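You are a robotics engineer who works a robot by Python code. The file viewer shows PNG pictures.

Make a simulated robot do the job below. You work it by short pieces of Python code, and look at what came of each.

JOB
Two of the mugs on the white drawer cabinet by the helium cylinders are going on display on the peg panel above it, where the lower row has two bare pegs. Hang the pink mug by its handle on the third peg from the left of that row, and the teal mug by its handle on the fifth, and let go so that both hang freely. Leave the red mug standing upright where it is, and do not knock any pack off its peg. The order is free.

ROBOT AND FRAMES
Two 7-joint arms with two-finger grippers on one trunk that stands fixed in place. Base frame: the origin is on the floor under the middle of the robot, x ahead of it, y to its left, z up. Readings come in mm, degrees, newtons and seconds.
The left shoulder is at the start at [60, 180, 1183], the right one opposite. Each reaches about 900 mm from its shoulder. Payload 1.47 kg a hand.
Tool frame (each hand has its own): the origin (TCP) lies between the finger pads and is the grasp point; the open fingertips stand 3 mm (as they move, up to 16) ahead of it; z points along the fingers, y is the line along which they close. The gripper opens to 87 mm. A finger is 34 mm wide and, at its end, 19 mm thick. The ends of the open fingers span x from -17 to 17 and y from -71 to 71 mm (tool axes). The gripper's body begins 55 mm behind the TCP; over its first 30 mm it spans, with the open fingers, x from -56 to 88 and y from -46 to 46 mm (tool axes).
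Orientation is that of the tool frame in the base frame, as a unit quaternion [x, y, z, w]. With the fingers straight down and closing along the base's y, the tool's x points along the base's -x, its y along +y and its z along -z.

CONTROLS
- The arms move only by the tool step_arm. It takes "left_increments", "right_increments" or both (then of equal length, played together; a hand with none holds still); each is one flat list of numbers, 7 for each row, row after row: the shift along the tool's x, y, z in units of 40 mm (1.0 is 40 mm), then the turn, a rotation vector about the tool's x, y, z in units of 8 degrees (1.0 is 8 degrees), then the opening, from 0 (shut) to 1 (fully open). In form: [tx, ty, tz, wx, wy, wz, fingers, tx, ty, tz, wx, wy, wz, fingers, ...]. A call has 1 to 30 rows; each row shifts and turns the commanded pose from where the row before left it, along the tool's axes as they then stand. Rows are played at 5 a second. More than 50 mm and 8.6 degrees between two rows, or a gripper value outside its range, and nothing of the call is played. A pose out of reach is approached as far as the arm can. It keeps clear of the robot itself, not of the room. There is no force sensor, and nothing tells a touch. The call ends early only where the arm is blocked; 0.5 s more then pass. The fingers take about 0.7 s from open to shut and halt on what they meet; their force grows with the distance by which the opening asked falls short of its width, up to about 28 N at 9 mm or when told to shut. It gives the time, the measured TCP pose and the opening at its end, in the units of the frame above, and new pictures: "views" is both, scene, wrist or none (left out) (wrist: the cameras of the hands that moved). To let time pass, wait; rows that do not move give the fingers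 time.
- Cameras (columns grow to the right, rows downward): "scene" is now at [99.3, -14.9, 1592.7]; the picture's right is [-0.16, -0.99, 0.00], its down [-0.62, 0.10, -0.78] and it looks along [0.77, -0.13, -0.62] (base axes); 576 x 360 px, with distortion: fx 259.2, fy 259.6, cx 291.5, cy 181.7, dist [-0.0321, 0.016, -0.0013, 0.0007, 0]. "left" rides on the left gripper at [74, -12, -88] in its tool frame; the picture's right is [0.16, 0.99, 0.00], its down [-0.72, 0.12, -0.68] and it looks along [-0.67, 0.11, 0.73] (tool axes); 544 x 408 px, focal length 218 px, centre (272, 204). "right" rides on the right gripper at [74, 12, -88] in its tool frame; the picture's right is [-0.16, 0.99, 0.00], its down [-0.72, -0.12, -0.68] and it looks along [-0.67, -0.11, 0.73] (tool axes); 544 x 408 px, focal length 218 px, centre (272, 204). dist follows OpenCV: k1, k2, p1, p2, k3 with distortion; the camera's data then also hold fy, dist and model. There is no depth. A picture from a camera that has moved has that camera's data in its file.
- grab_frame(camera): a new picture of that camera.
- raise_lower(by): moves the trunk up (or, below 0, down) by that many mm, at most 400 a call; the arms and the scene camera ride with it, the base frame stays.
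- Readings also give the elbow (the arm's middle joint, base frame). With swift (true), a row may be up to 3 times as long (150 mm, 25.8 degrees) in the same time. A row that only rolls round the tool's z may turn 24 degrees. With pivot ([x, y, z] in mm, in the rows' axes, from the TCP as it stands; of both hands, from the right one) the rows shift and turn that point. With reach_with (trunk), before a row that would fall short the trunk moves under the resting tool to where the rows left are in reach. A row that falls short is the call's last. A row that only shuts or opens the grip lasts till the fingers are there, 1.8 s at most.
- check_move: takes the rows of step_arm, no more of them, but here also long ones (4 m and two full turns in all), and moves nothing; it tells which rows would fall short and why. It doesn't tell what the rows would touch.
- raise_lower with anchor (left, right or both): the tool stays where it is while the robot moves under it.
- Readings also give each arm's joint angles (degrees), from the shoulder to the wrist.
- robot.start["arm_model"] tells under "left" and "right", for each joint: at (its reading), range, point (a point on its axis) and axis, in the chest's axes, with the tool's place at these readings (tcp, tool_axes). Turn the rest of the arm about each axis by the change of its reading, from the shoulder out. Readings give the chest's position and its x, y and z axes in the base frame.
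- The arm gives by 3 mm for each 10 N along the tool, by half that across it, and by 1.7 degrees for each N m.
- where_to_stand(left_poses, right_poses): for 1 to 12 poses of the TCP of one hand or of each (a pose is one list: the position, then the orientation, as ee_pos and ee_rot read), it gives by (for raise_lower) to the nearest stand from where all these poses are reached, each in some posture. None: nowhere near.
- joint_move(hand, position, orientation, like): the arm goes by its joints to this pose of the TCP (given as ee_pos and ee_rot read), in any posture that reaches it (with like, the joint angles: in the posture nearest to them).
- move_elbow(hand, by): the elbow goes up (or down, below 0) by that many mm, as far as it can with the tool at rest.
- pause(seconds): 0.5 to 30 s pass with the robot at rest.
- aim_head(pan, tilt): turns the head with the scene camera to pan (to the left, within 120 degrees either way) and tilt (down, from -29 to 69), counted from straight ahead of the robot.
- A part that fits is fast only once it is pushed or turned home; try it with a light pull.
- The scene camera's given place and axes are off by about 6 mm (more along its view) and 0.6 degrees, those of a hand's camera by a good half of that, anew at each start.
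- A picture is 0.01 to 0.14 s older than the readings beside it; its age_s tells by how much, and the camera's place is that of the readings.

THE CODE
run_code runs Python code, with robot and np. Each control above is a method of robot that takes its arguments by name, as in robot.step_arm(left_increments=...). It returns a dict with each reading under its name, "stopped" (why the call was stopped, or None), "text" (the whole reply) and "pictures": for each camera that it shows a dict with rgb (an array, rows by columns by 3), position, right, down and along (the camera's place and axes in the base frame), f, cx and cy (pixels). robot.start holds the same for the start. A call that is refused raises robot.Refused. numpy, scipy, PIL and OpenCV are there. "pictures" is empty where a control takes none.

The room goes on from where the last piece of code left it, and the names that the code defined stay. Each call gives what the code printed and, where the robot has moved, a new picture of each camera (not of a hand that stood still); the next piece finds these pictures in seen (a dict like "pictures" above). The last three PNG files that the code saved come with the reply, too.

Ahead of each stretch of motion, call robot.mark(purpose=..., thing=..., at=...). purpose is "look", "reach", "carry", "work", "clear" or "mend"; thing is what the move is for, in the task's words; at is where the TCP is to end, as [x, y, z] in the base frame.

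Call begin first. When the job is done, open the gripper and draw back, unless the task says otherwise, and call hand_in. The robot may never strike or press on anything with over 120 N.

Request:
begin()

```text
The code runs in /workdir/runs/start0.
clock: 0.0
left_ee_pos: [378.1, 105.6, 1479.3]
left_ee_rot: [0.0, 1.0, 0.0, 0.0]
left_opening: 86.7
left_joint angles: [-33.4, 4.8, 3.5, 78.8, -17.0, 108.1, 33.3]
left_elbow: [117.4, 265.2, 1533.7]
right_ee_pos: [338.0, -202.6, 1511.6]
right_ee_rot: [0.0, 1.0, 0.0, 0.0]
right_opening: 86.6
right_joint angles: [9.5, -5.9, 34.1, 78.4, -16.4, 114.0, 18.5]
right_elbow: [59.5, -286.4, 1531.6]
trunk travel left (down, up): [-182.0, 48.0]
chest position: [29.5, 0.3, 1183.5]
chest axes: [[1.0, -0.0004, 0.0], [0.0004, 1.0, 0.0], [0.0, 0.0, 1.0]]
head pan, tilt: [-9.4, 38.6]
at 0 s; pictures: scene, right, left
```

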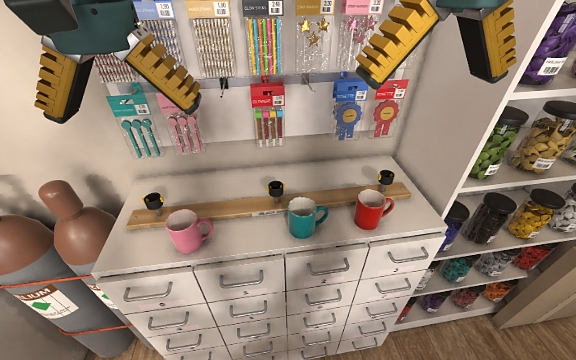

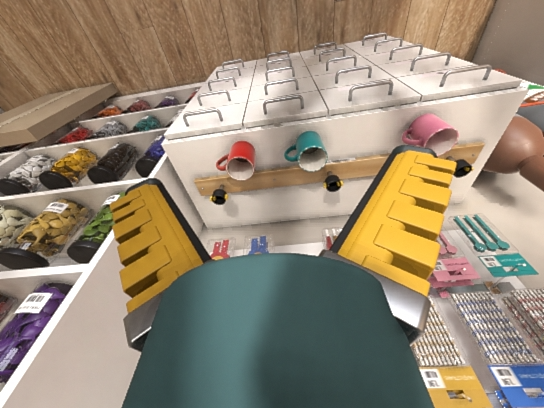

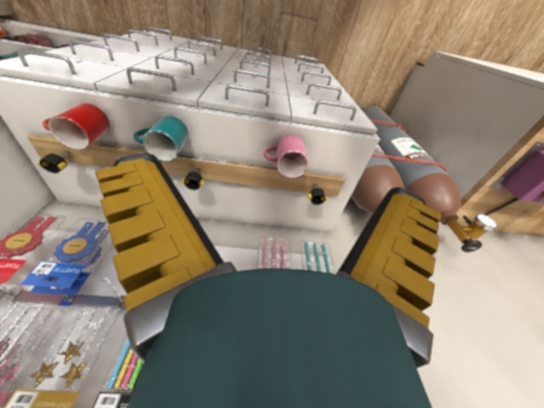

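```python
import cv2, json, os
from PIL import Image
print(os.getcwd(), os.listdir('.'))
s=robot.start
print(s.keys())
for k,v in s['pictures'].items():
    print(k,{a:b for a,b in v.items() if a!='rgb'})
print(s['arm_model'])
def up(p,name,k=3,box=None):
    im=Image.fromarray(np.array(p['rgb']).astype(np.uint8))
    if box: im=im.crop(box)
    im=im.resize((im.width*k,im.height*k),Image.LANCZOS); im.save(name)
up(s['pictures']['scene'],'s0.png',3)
up(s['pictures']['left'],'l0.png',3)
up(s['pictures']['right'],'r0.png',3)
```

```text
/workdir/runs/start0 ['now.json', '.link', '.new', '.mark', '.shown', 'printed.txt', 'pics']
dict_keys(['stopped', 'text', 'clock', 'left_ee_pos', 'left_ee_rot', 'left_opening', 'left_joint angles', 'left_elbow', 'right_ee_pos', 'right_ee_rot', 'right_opening', 'right_joint angles', 'right_elbow', 'trunk travel left (down, up)', 'chest position', 'chest axes', 'head pan, tilt', 'pictures', 'arm_model'])
scene {'position': array([  99.3,  -14.9, 1592.7]), 'right': array([-0.1639, -0.9865,  0.    ]), 'down': array([-0.6159,  0.1024, -0.7812]), 'along': array([ 0.7706, -0.1281, -0.6243]), 'f': 259.2, 'cx': 291.5, 'cy': 181.7, 'fy': 259.6, 'dist': array([-0.0321,  0.016 , -0.0013,  0.0007,  0.    ]), 'model': 'radial', 'age_s': 0.083}
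right {'position': array([ 264.8, -187.9, 1598.8]), 'right': array([0.1602, 0.987 , 0.    ]), 'down': array([ 0.7231, -0.1174,  0.6807]), 'along': array([ 0.6719, -0.1091, -0.7326]), 'f': 217.7, 'cx': 272.0, 'cy': 204.0, 'age_s': 0.084}
left {'position': array([ 307.1,   94.3, 1567.8]), 'right': array([-1.558e-01,  9.878e-01,  5.000e-04]), 'down': array([0.724 , 0.1138, 0.6804]), 'along': array([ 0.672 ,  0.1064, -0.7328]), 'f': 217.7, 'cx': 272.0, 'cy': 204.0, 'age_s': 0.082}
{'left': {'at': [-33.44, 4.77, 3.53, 78.77, -17.05, 108.09, 33.29], 'range': [[-129.0, 129.0], [-84.0, 118.0], [-147.0, 147.0], [2.0, 147.0], [-164.0, 164.0], [-115.0, 115.0], [-172.0, 172.0]], 'point': [[30.0, 122.9, -155.6], [30.0, 179.7, 0.0], [37.6, 212.3, 104.0], [85.1, 266.2, 351.3], [167.3, 225.4, 418.8], [348.8, 106.2, 489.7], [348.8, 106.1, 419.7]], 'axis': [[0.0, 0.3429, 0.9394], [0.551, 0.7839, -0.2862], [-0.0694, -0.2987, -0.9518], [0.6011, 0.7489, -0.2788], [-0.7944, 0.522, -0.3106], [0.5492, 0.8357, -0.0001], [0.0, 0.0002, 1.0]], 'slides': [False, False, False, False, False, False, False], 'tcp': [348.8, 106.1, 297.3], 'tool_axes': [[-1.0, 0.0004, 0.0], [0.0004, 1.0, -0.0002], [0.0, -0.0002, -1.0]]}, 'right': {'at': [9.52, -5.92, 34.07, 78.43, -16.36, 114.02, 18.54], 'range': [[-129.0, 129.0], [-84.0, 118.0], [-147.0, 147.0], [2.0, 147.0], [-164.0, 164.0], [-115.0, 115.0], [-172.0, 172.0]], 'point': [[30.0, -122.9, -155.6], [30.0, -179.7, 0.0], [18.9, -215.2, 102.7], [26.9, -284.4, 350.6], [109.5, -268.0, 427.3], [307.5, -202.0, 520.3], [307.5, -202.0, 450.3]], 'axis': [[0.0, 0.3429, -0.9394], [0.1654, 0.9264, 0.3382], [-0.1017, -0.325, 0.9402], [-0.4125, 0.8738, 0.2574], [0.8664, 0.2891, 0.4071], [-0.3165, 0.9486, 0.0001], [-0.0001, 0.0001, -1.0]], 'slides': [False, False, False, False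, False, False, False], 'tcp': [307.5, -202.0, 327.9], 'tool_axes': [[-1.0, 0.0015, 0.0001], [0.0015, 1.0, 0.0001], [-0.0001, 0.0001, -1.0]]}}
at 0 s; pictures: s0.png, l0.png, r0.png
```

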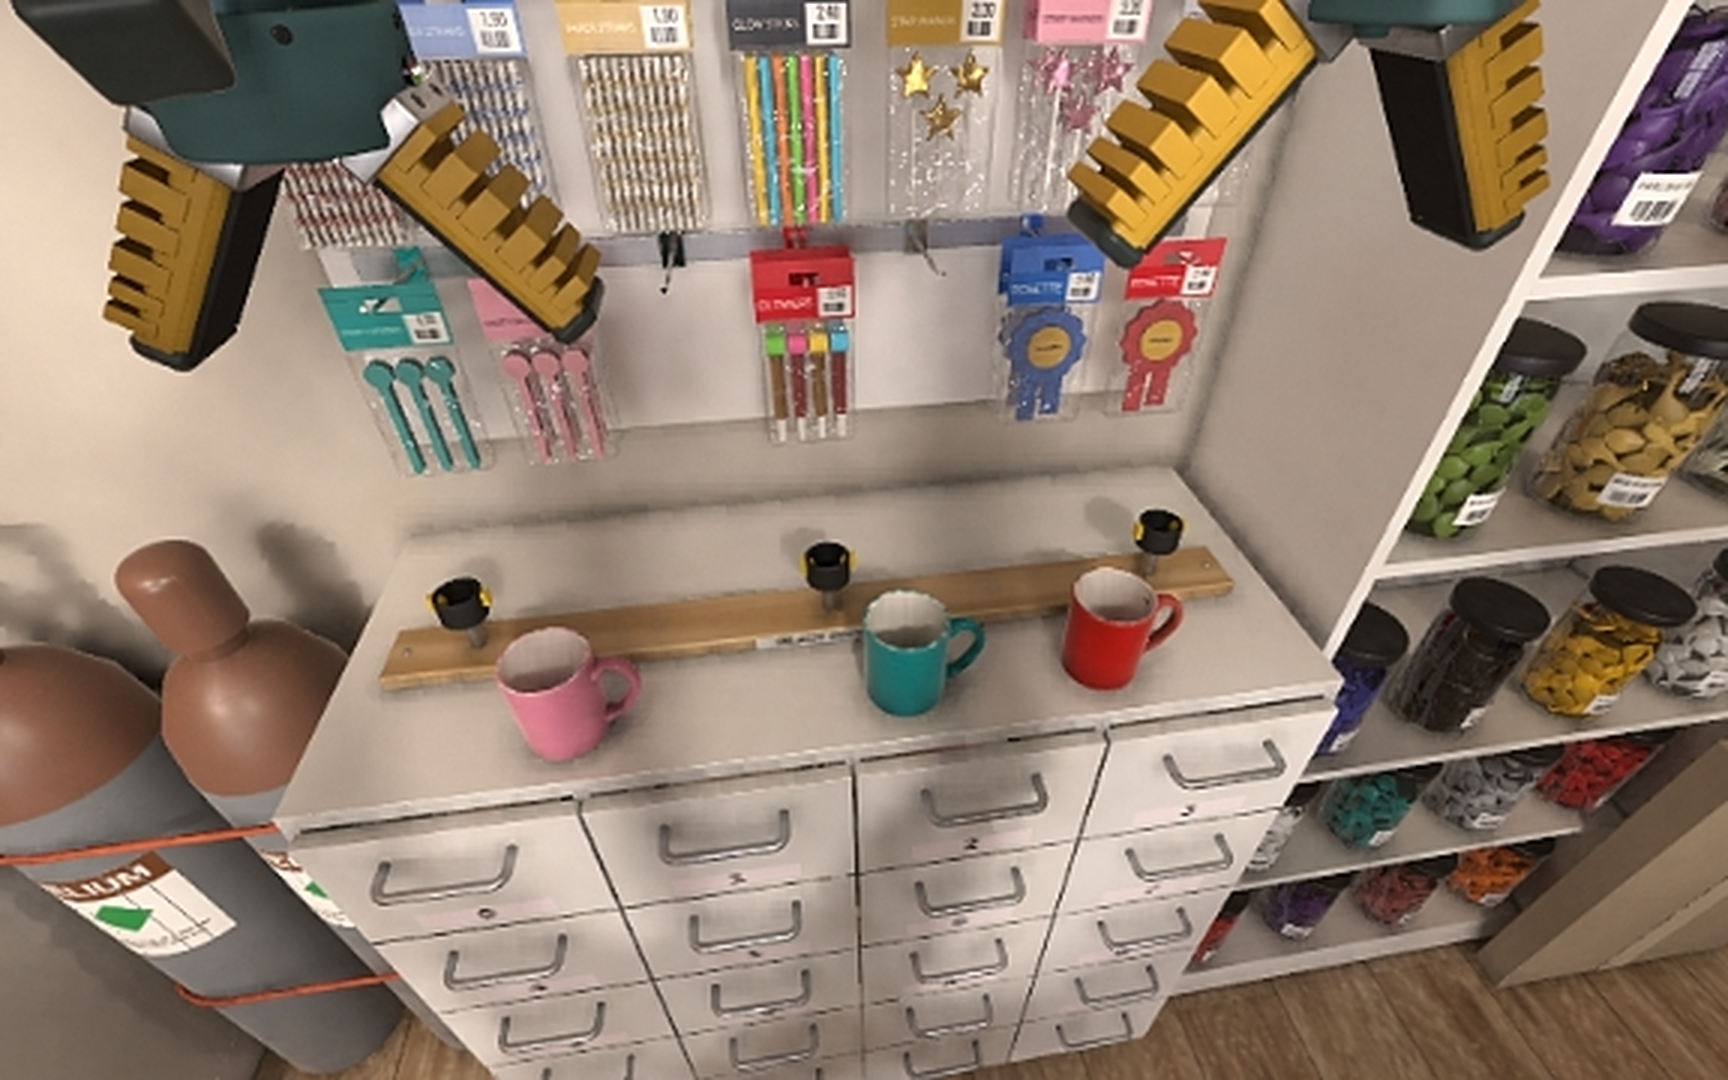

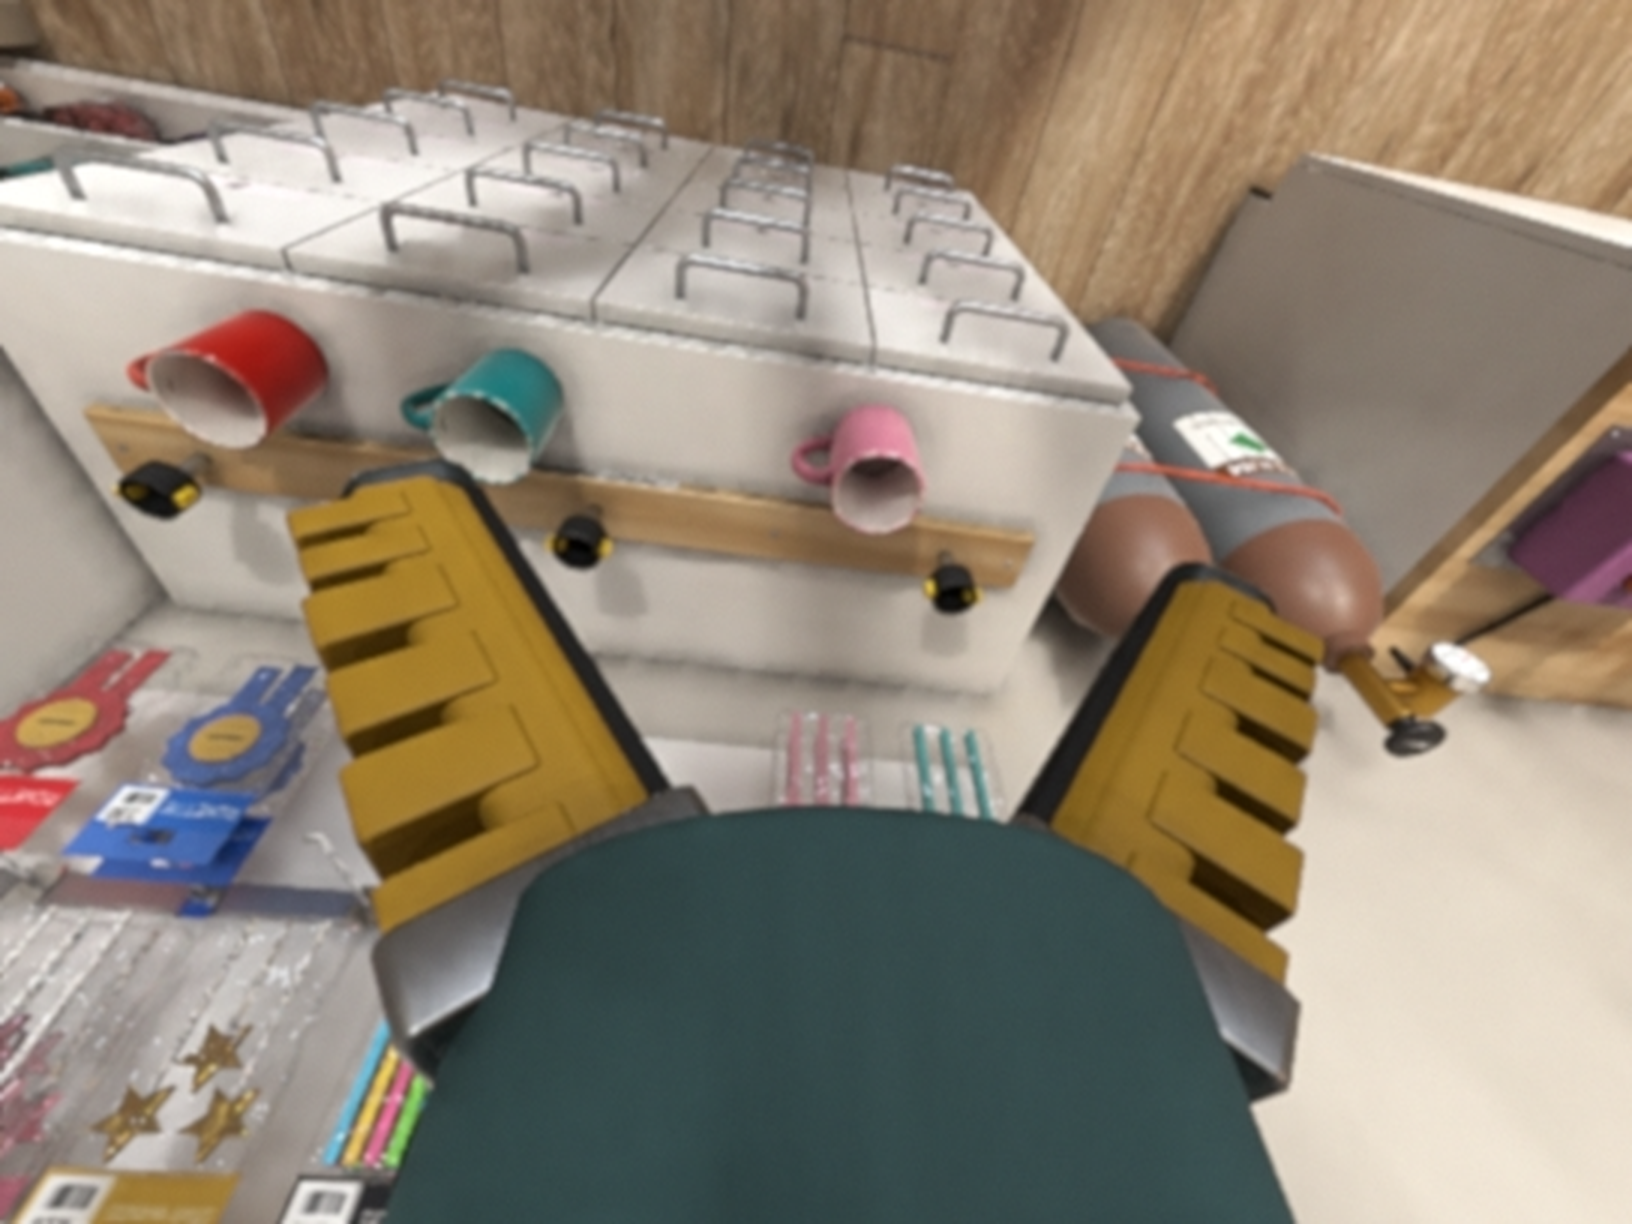

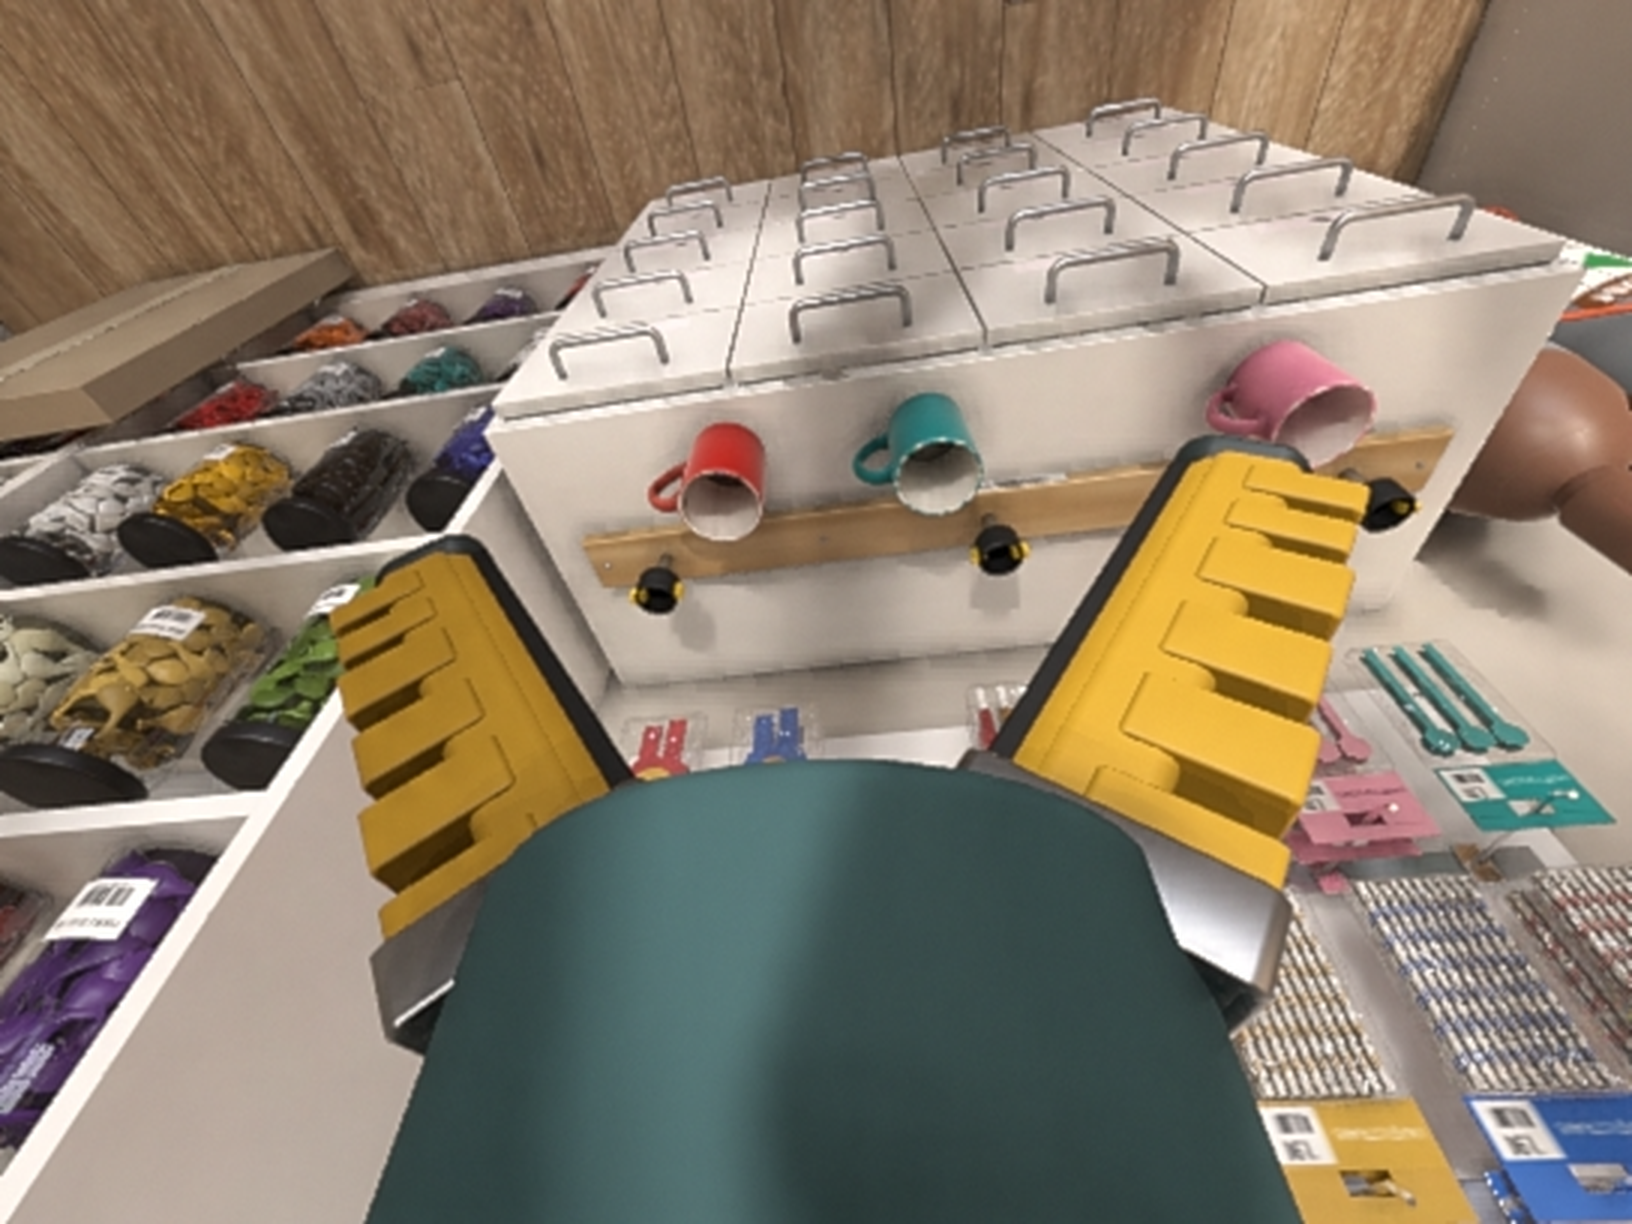

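```python
from scipy.spatial.transform import Rotation as Rot
from scipy.optimize import least_squares
from PIL import ImageDraw
np.set_printoptions(precision=2,suppress=True,linewidth=150)
def camR(p):
    R=np.array([p['right'],p['down'],p['along']],float)
    u,_,vt=np.linalg.svd(R); return u@vt
def proj(p,X):
    X=np.atleast_2d(np.array(X,float)); c=(X-p['position'])@camR(p).T
    x=c[:,0]/c[:,2]; y=c[:,1]/c[:,2]
    if 'dist' in p:
        k1,k2,p1,p2,k3=p['dist']; r2=x*x+y*y; f=1+k1*r2+k2*r2**2+k3*r2**3
        x,y=x*f+2*p1*x*y+p2*(r2+2*x*x), y*f+p1*(r2+2*y*y)+2*p2*x*y
    return np.c_[p['cx']+p['f']*x,p['cy']+p.get('fy',p['f'])*y]
def ray(p,uv):
    K=np.array([[p['f'],0,p['cx']],[0,p.get('fy',p['f']),p['cy']],[0,0,1]])
    n=cv2.undistortPoints(np.array([[uv]],float),K,np.array(p.get('dist',np.zeros(5)),float))[0,0]
    d=camR(p).T@np.array([n[0],n[1],1]); return d/np.linalg.norm(d)
def tri(obs):
    A=np.zeros((3,3));b=np.zeros(3)
    for p,uv in obs:
        d=ray(p,uv);M=np.eye(3)-np.outer(d,d);A+=M;b+=M@p['position']
    X=np.linalg.solve(A,b)
    return X,[ (proj(p,X)[0]-uv).round(1).tolist() for p,uv in obs]
def onplane(p,uv,ax,val):
    d=ray(p,uv);t=(val-p['position'][ax])/d[ax];return p['position']+t*d
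def crop(p,box,k=10,pts=None,grid=10,img=None):
    a=np.array(p['rgb'] if img is None else img)
    im=Image.fromarray(np.clip(a,0,255).astype(np.uint8)).crop(box)
    im=im.resize((im.width*k,im.height*k),Image.BICUBIC); d=ImageDraw.Draw(im)
    # pixel index coordinates: pixel centre = integer
    if grid:
        for x in range((box[0]//grid+1)*grid,box[2],grid):
            X=(x-box[0]+.5)*k; d.line([X,0,X,8],fill='yellow'); d.text((X+2,8),str(x),fill='yellow')
            for y in range((box[1]//grid+1)*grid,box[3],grid):
                Y=(y-box[1]+.5)*k; d.ellipse([X-1,Y-1,X+1,Y+1],fill='cyan')
        for y in range((box[1]//grid+1)*grid,box[3],grid):
            Y=(y-box[1]+.5)*k; d.line([0,Y,8,Y],fill='yellow'); d.text((10,Y-4),str(y),fill='yellow')
    if pts is not None:
        for u,v in pts:
            X=(u-box[0]+.5)*k;Y=(v-box[1]+.5)*k; d.ellipse([X-1.5,Y-1.5,X+1.5,Y+1.5],fill='lime')
    return im
def cat(ims,name):
    W=sum(i.width for i in ims)+5*len(ims);H=max(i.height for i in ims)
    o=Image.new('RGB',(W,H));x=0
    for i in ims:o.paste(i,(x,0));x+=i.width+5
    o.save(name)
S0,L0,R0=[s['pictures'][k] for k in('scene','left','right')]
def avg(cam,n=6):
    ps=[robot.grab_frame(camera=cam)['pictures'][cam] for i in range(n)]
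    p=dict(ps[-1]);p['rgb']=np.mean([q['rgb'] for q in ps],0);return p
cat([crop(S0,(158,200,222,260),9),crop(L0,(255,128,319,188),9),crop(R0,(396,106,466,166),9)],'a.png')
cat([crop(S0,(278,188,338,248),9),crop(L0,(128,108,196,168),9),crop(R0,(276,122,336,182),9)],'b.png')
cat([crop(S0,(205,66,245,106),12),crop(S0,(290,62,330,102),12),crop(L0,(92,266,137,316),12)],'c.png')
```

```text
at 0 s; pictures: a.png, b.png, c.png
```

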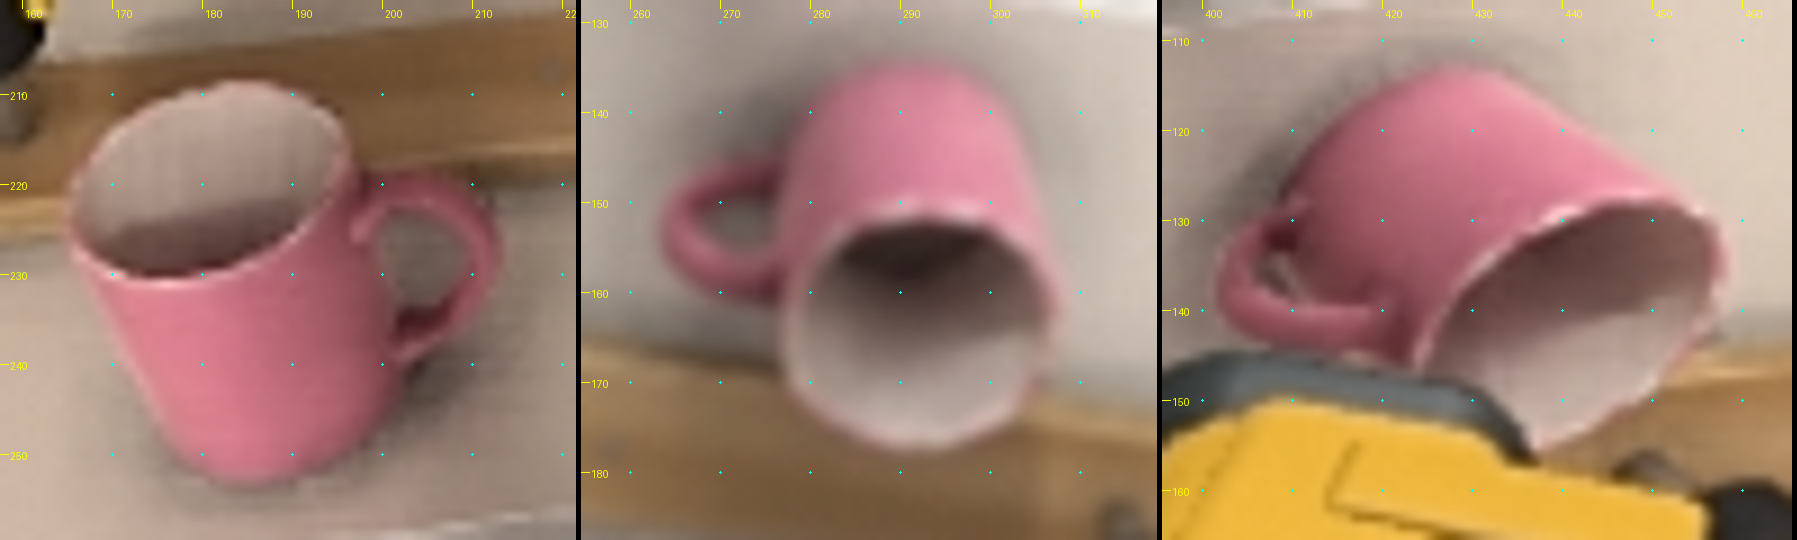

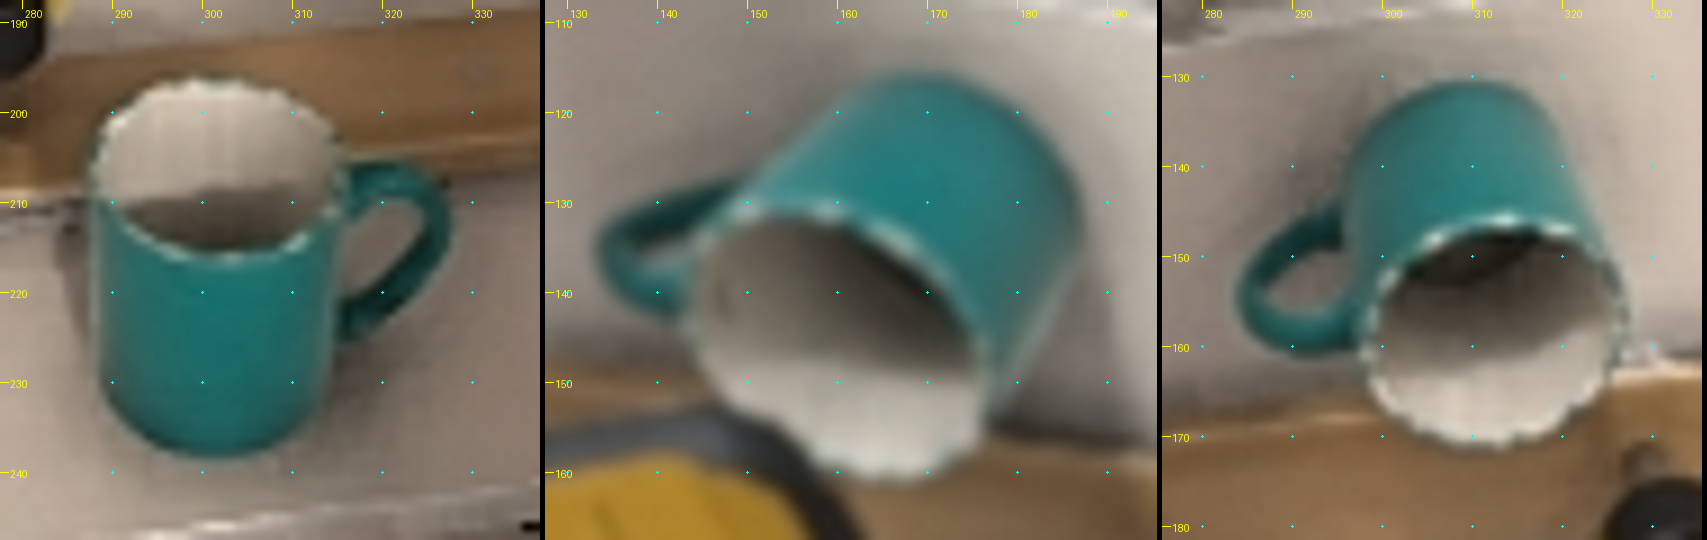

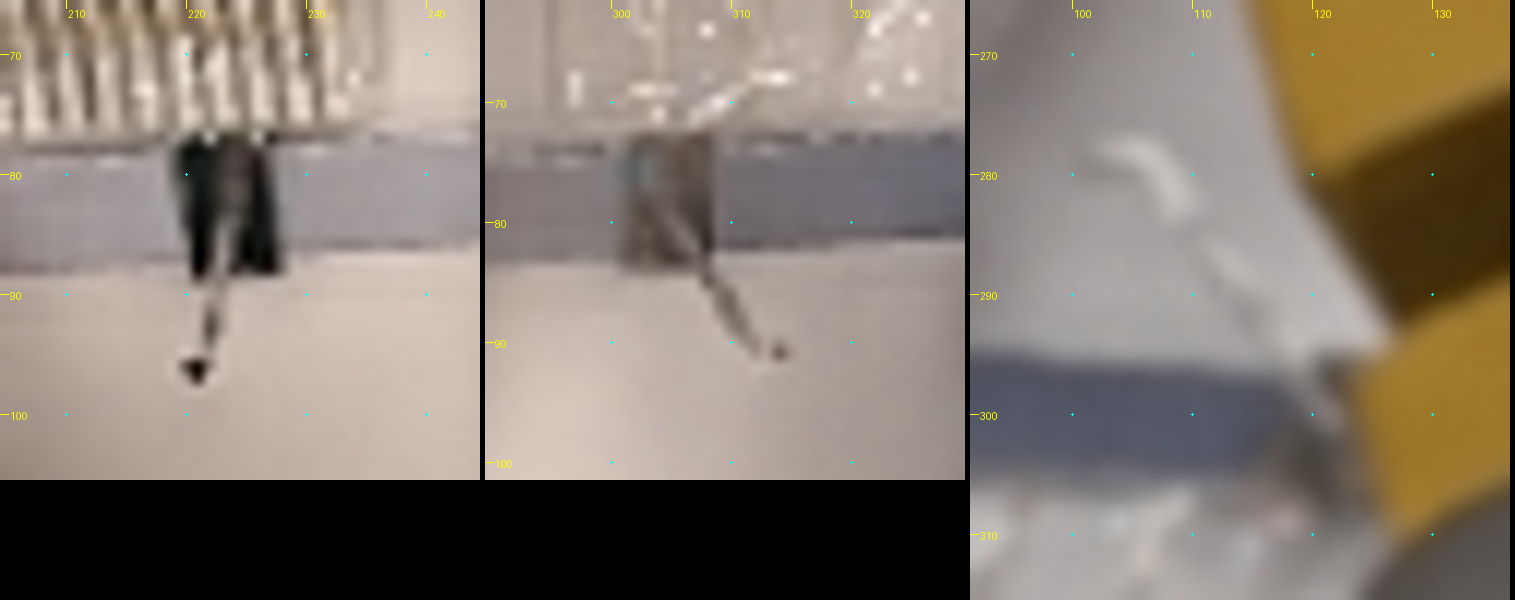

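```python
def t3(x,y): return np.array([x/3-.5,y/3-.5])
def fixw(p):
    q=dict(p)
    if 'dist' not in q and q['cx']==272.0: q['cx']=271.5;q['cy']=203.5
    return q
L0=fixw(L0);R0=fixw(R0)
P={'cabFL':[(S0,t3(275,822)),(L0,t3(1138,412)),(R0,t3(1582,270))],
'cabFR':[(S0,t3(1341,682)),(R0,t3(487,432))],
'cabBR':[(S0,t3(1171,467)),(R0,t3(622,686)),(L0,t3(175,605))],
'screwL':[(S0,t3(407,652)),(L0,t3(1008,563)),(R0,t3(1419,466))],
'screwR':[(S0,t3(1206,566)),(L0,t3(123,448)),(R0,t3(608,565))],
'pinkrim':[(S0,(180.7,220)),(L0,(292,163.8)),(R0,(440.5,141.5))],
'tealrim':[(S0,(301.7,206.5)),(L0,(160.5,145.5)),(R0,(312.3,158.2))],
'peg5tip':[(S0,(314,90.7)),(L0,(102.5,278.3))],
'peg5base':[(S0,(304,77.5)),(L0,(122,301.5))],
'blueros':[(S0,t3(1048,348)),(L0,t3(229,737))],
'redros':[(S0,t3(1161,341)),(L0,t3(56,724))],
'star':[(S0,t3(940,119)),(L0,t3(217,1058))],
'peg1tip':[(S0,t3(366,307)),(R0,t3(1574,794))],
'tealball':[(S0,t3(410,372)),(R0,t3(1474,738))],
}
for k,v in P.items(): print(k,*tri(v))
```

```text
cabFL [ 531.62  425.34 1005.22] [[0.5, 2.2], [-1.2, 0.3], [2.5, 1.4]]
cabFR [ 507.59 -534.55 1036.32] [[2.1, 0.6], [2.0, 0.8]]
cabBR [ 927.92 -570.06  999.13] [[0.1, 1.7], [1.0, 2.6], [-1.2, -1.4]]
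screwL [ 703.35  361.56 1022.04] [[0.6, 2.0], [-0.7, -0.6], [1.9, 2.3]]
screwR [ 698.75 -495.49 1020.37] [[0.1, 1.9], [-2.0, -1.8], [1.3, 2.9]]
pinkrim [ 590.74  189.93 1100.43] [[0.6, 1.8], [-0.5, -1.1], [1.5, 2.7]]
tealrim [ 590.73 -126.72 1097.84] [[0.8, 2.0], [-0.8, -1.4], [1.5, 3.0]]
peg5tip [ 781.34 -189.17 1343.97] [[-0.4, 1.3], [-1.3, 1.6]]
peg5base [ 899.32 -185.58 1343.28] [[-0.4, 1.4], [-1.2, 1.8]]
blueros [ 818.44 -314.82 1246.82] [[-0.4, 1.0], [-1.1, 1.1]]
redros [ 818.68 -441.49 1247.03] [[-0.2, 0.6], [-0.8, 0.7]]
star [ 823.58 -190.47 1463.64] [[-0.1, 0.8], [-0.7, 1.2]]
peg1tip [ 774.95  296.35 1344.84] [[1.8, 2.8], [3.3, 3.0]]
tealball [ 812.49  298.9  1268.49] [[1.8, 2.6], [2.8, 2.6]]
at 0 s; pictures: none, as the robot has not moved
```

```python
def pose(r,h): return np.array(r[h+'_ee_pos'],float),Rot.from_quat(r[h+'_ee_rot']).as_matrix()
pL,RL=pose(s,'left');pR,RR=pose(s,'right')
def totool(p,pos,R):
    q=dict(p);q['position']=R.T@(p['position']-pos)
    for k in('right','down','along'):q[k]=R.T@p[k]
    return q
Lt=totool(L0,pL,RL);Rt=totool(R0,pR,RR)
print(Lt['position'],Rt['position'])
for nm,c,pts in[('L',Lt,[(670,795),(470,480),(1020,820),(1175,575),(440,460),(345,490),(1200,563),(1272,605),(290,512),(1320,635),(380,930),(1290,980)]),('R',Rt,[(633,780),(482,545),(993,750),(1182,450),(455,535),(380,575),(1215,435),(1308,460),(330,615),(1368,487)])]:
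    for x in (17,12):
        print(nm,x,[onplane(c,t3(*q),0,x)[1:].round(1).tolist() for q in pts])
cat([crop(S0,(0,0,220,130),5),crop(S0,(345,0,525,100),5)],'a.png')
crop(L0,(80,140,460,380),4,grid=20).save('b.png')
```

```text
[ 71.  -11.3 -88.5] [ 73.2  14.7 -87.2]
L 17 [[-16.2, -56.3], [-50.4, -11.2], [17.2, -55.9], [52.4, -12.1], [-55.8, -7.3], [-63.5, -16.9], [58.4, -8.1], [66.0, -16.6], [-66.9, -22.6], [70.3, -22.2], [-35.1, -69.3], [38.3, -69.0]]
L 12 [[-16.7, -53.3], [-54.0, -4.0], [19.9, -52.8], [58.3, -5.1], [-59.9, 0.2], [-68.3, -10.3], [64.8, -0.6], [73.1, -9.9], [-72.0, -16.5], [77.9, -16.1], [-37.3, -67.5], [42.9, -67.2]]
R 17 [[-14.0, -48.7], [-50.9, 0.2], [23.4, -49.1], [60.4, -0.2], [-57.6, 4.5], [-67.0, -4.5], [66.2, 2.6], [74.3, -7.0], [-70.6, -13.5], [77.5, -14.7]]
R 12 [[-16.6, -45.2], [-56.7, 8.0], [24.1, -45.7], [64.4, 7.5], [-64.0, 12.7], [-74.2, 2.9], [70.8, 10.6], [79.6, 0.1], [-78.2, -6.9], [83.1, -8.3]]
at 0 s; pictures: b.png
```

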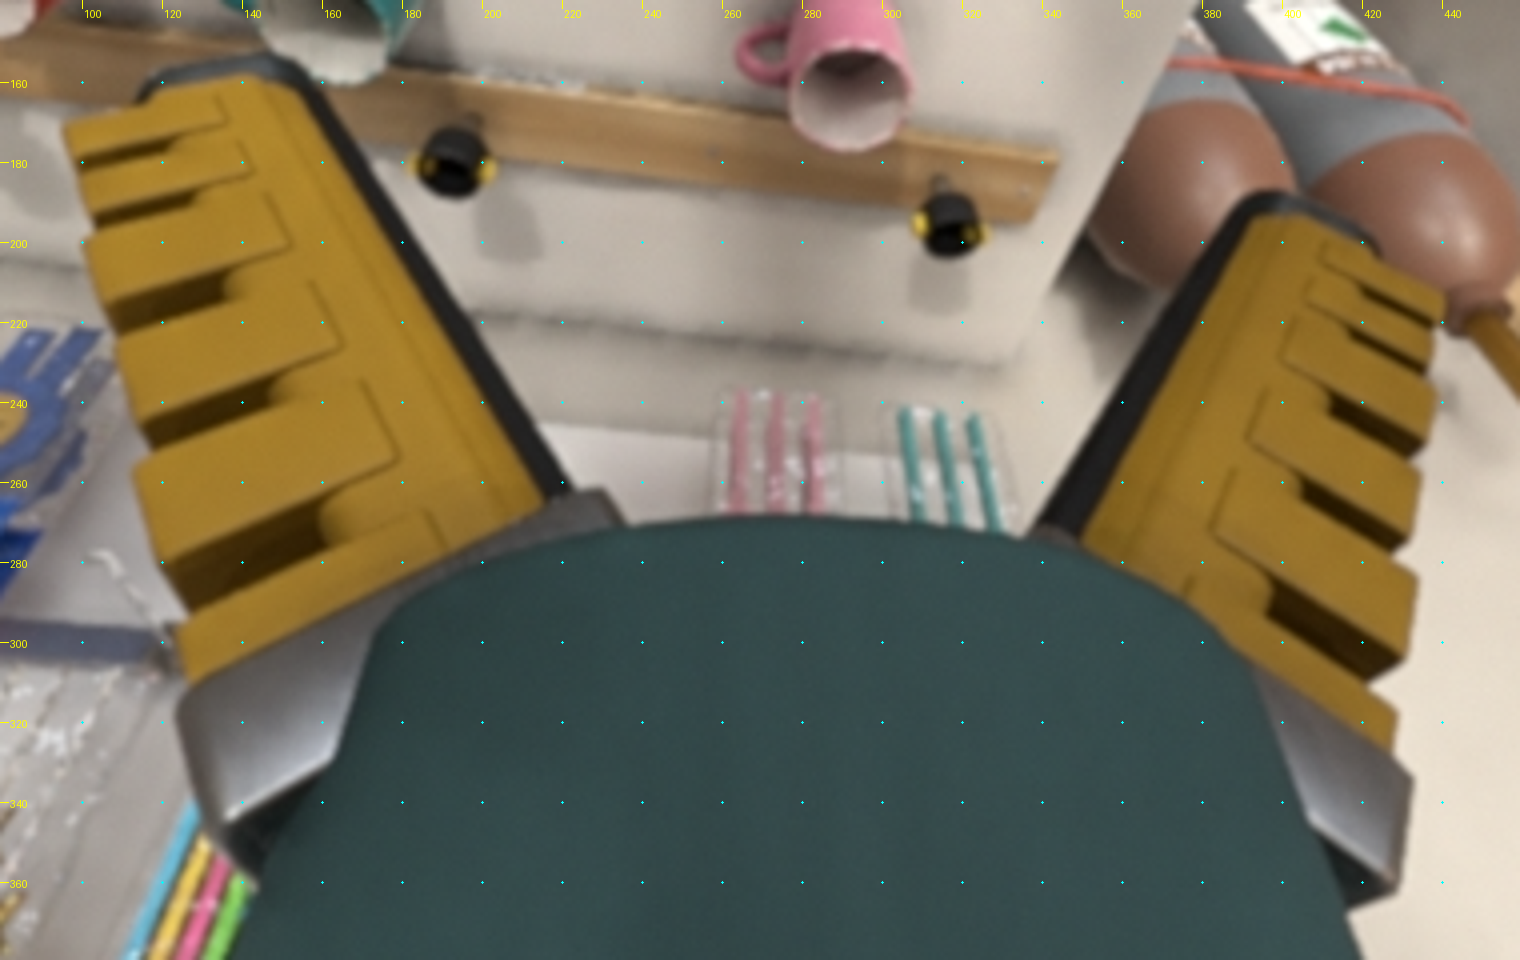

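```python
S0a=avg('scene');L0a=fixw(avg('left'));R0a=fixw(avg('right'))
for a,b in((S0a,S0),(L0a,L0),(R0a,R0)): print(a['position']-b['position'])
crop(S0a,(85,150,455,320),5,grid=10).save('a.png')
crop(L0a,(0,40,390,240),5,grid=10).save('b.png')
crop(R0a,(150,55,540,245),5,grid=10).save('c.png')
```

```text
[0. 0. 0.]
[0. 0. 0.]
[0. 0. 0.]
at 0 s; pictures: a.png, b.png, c.png
```

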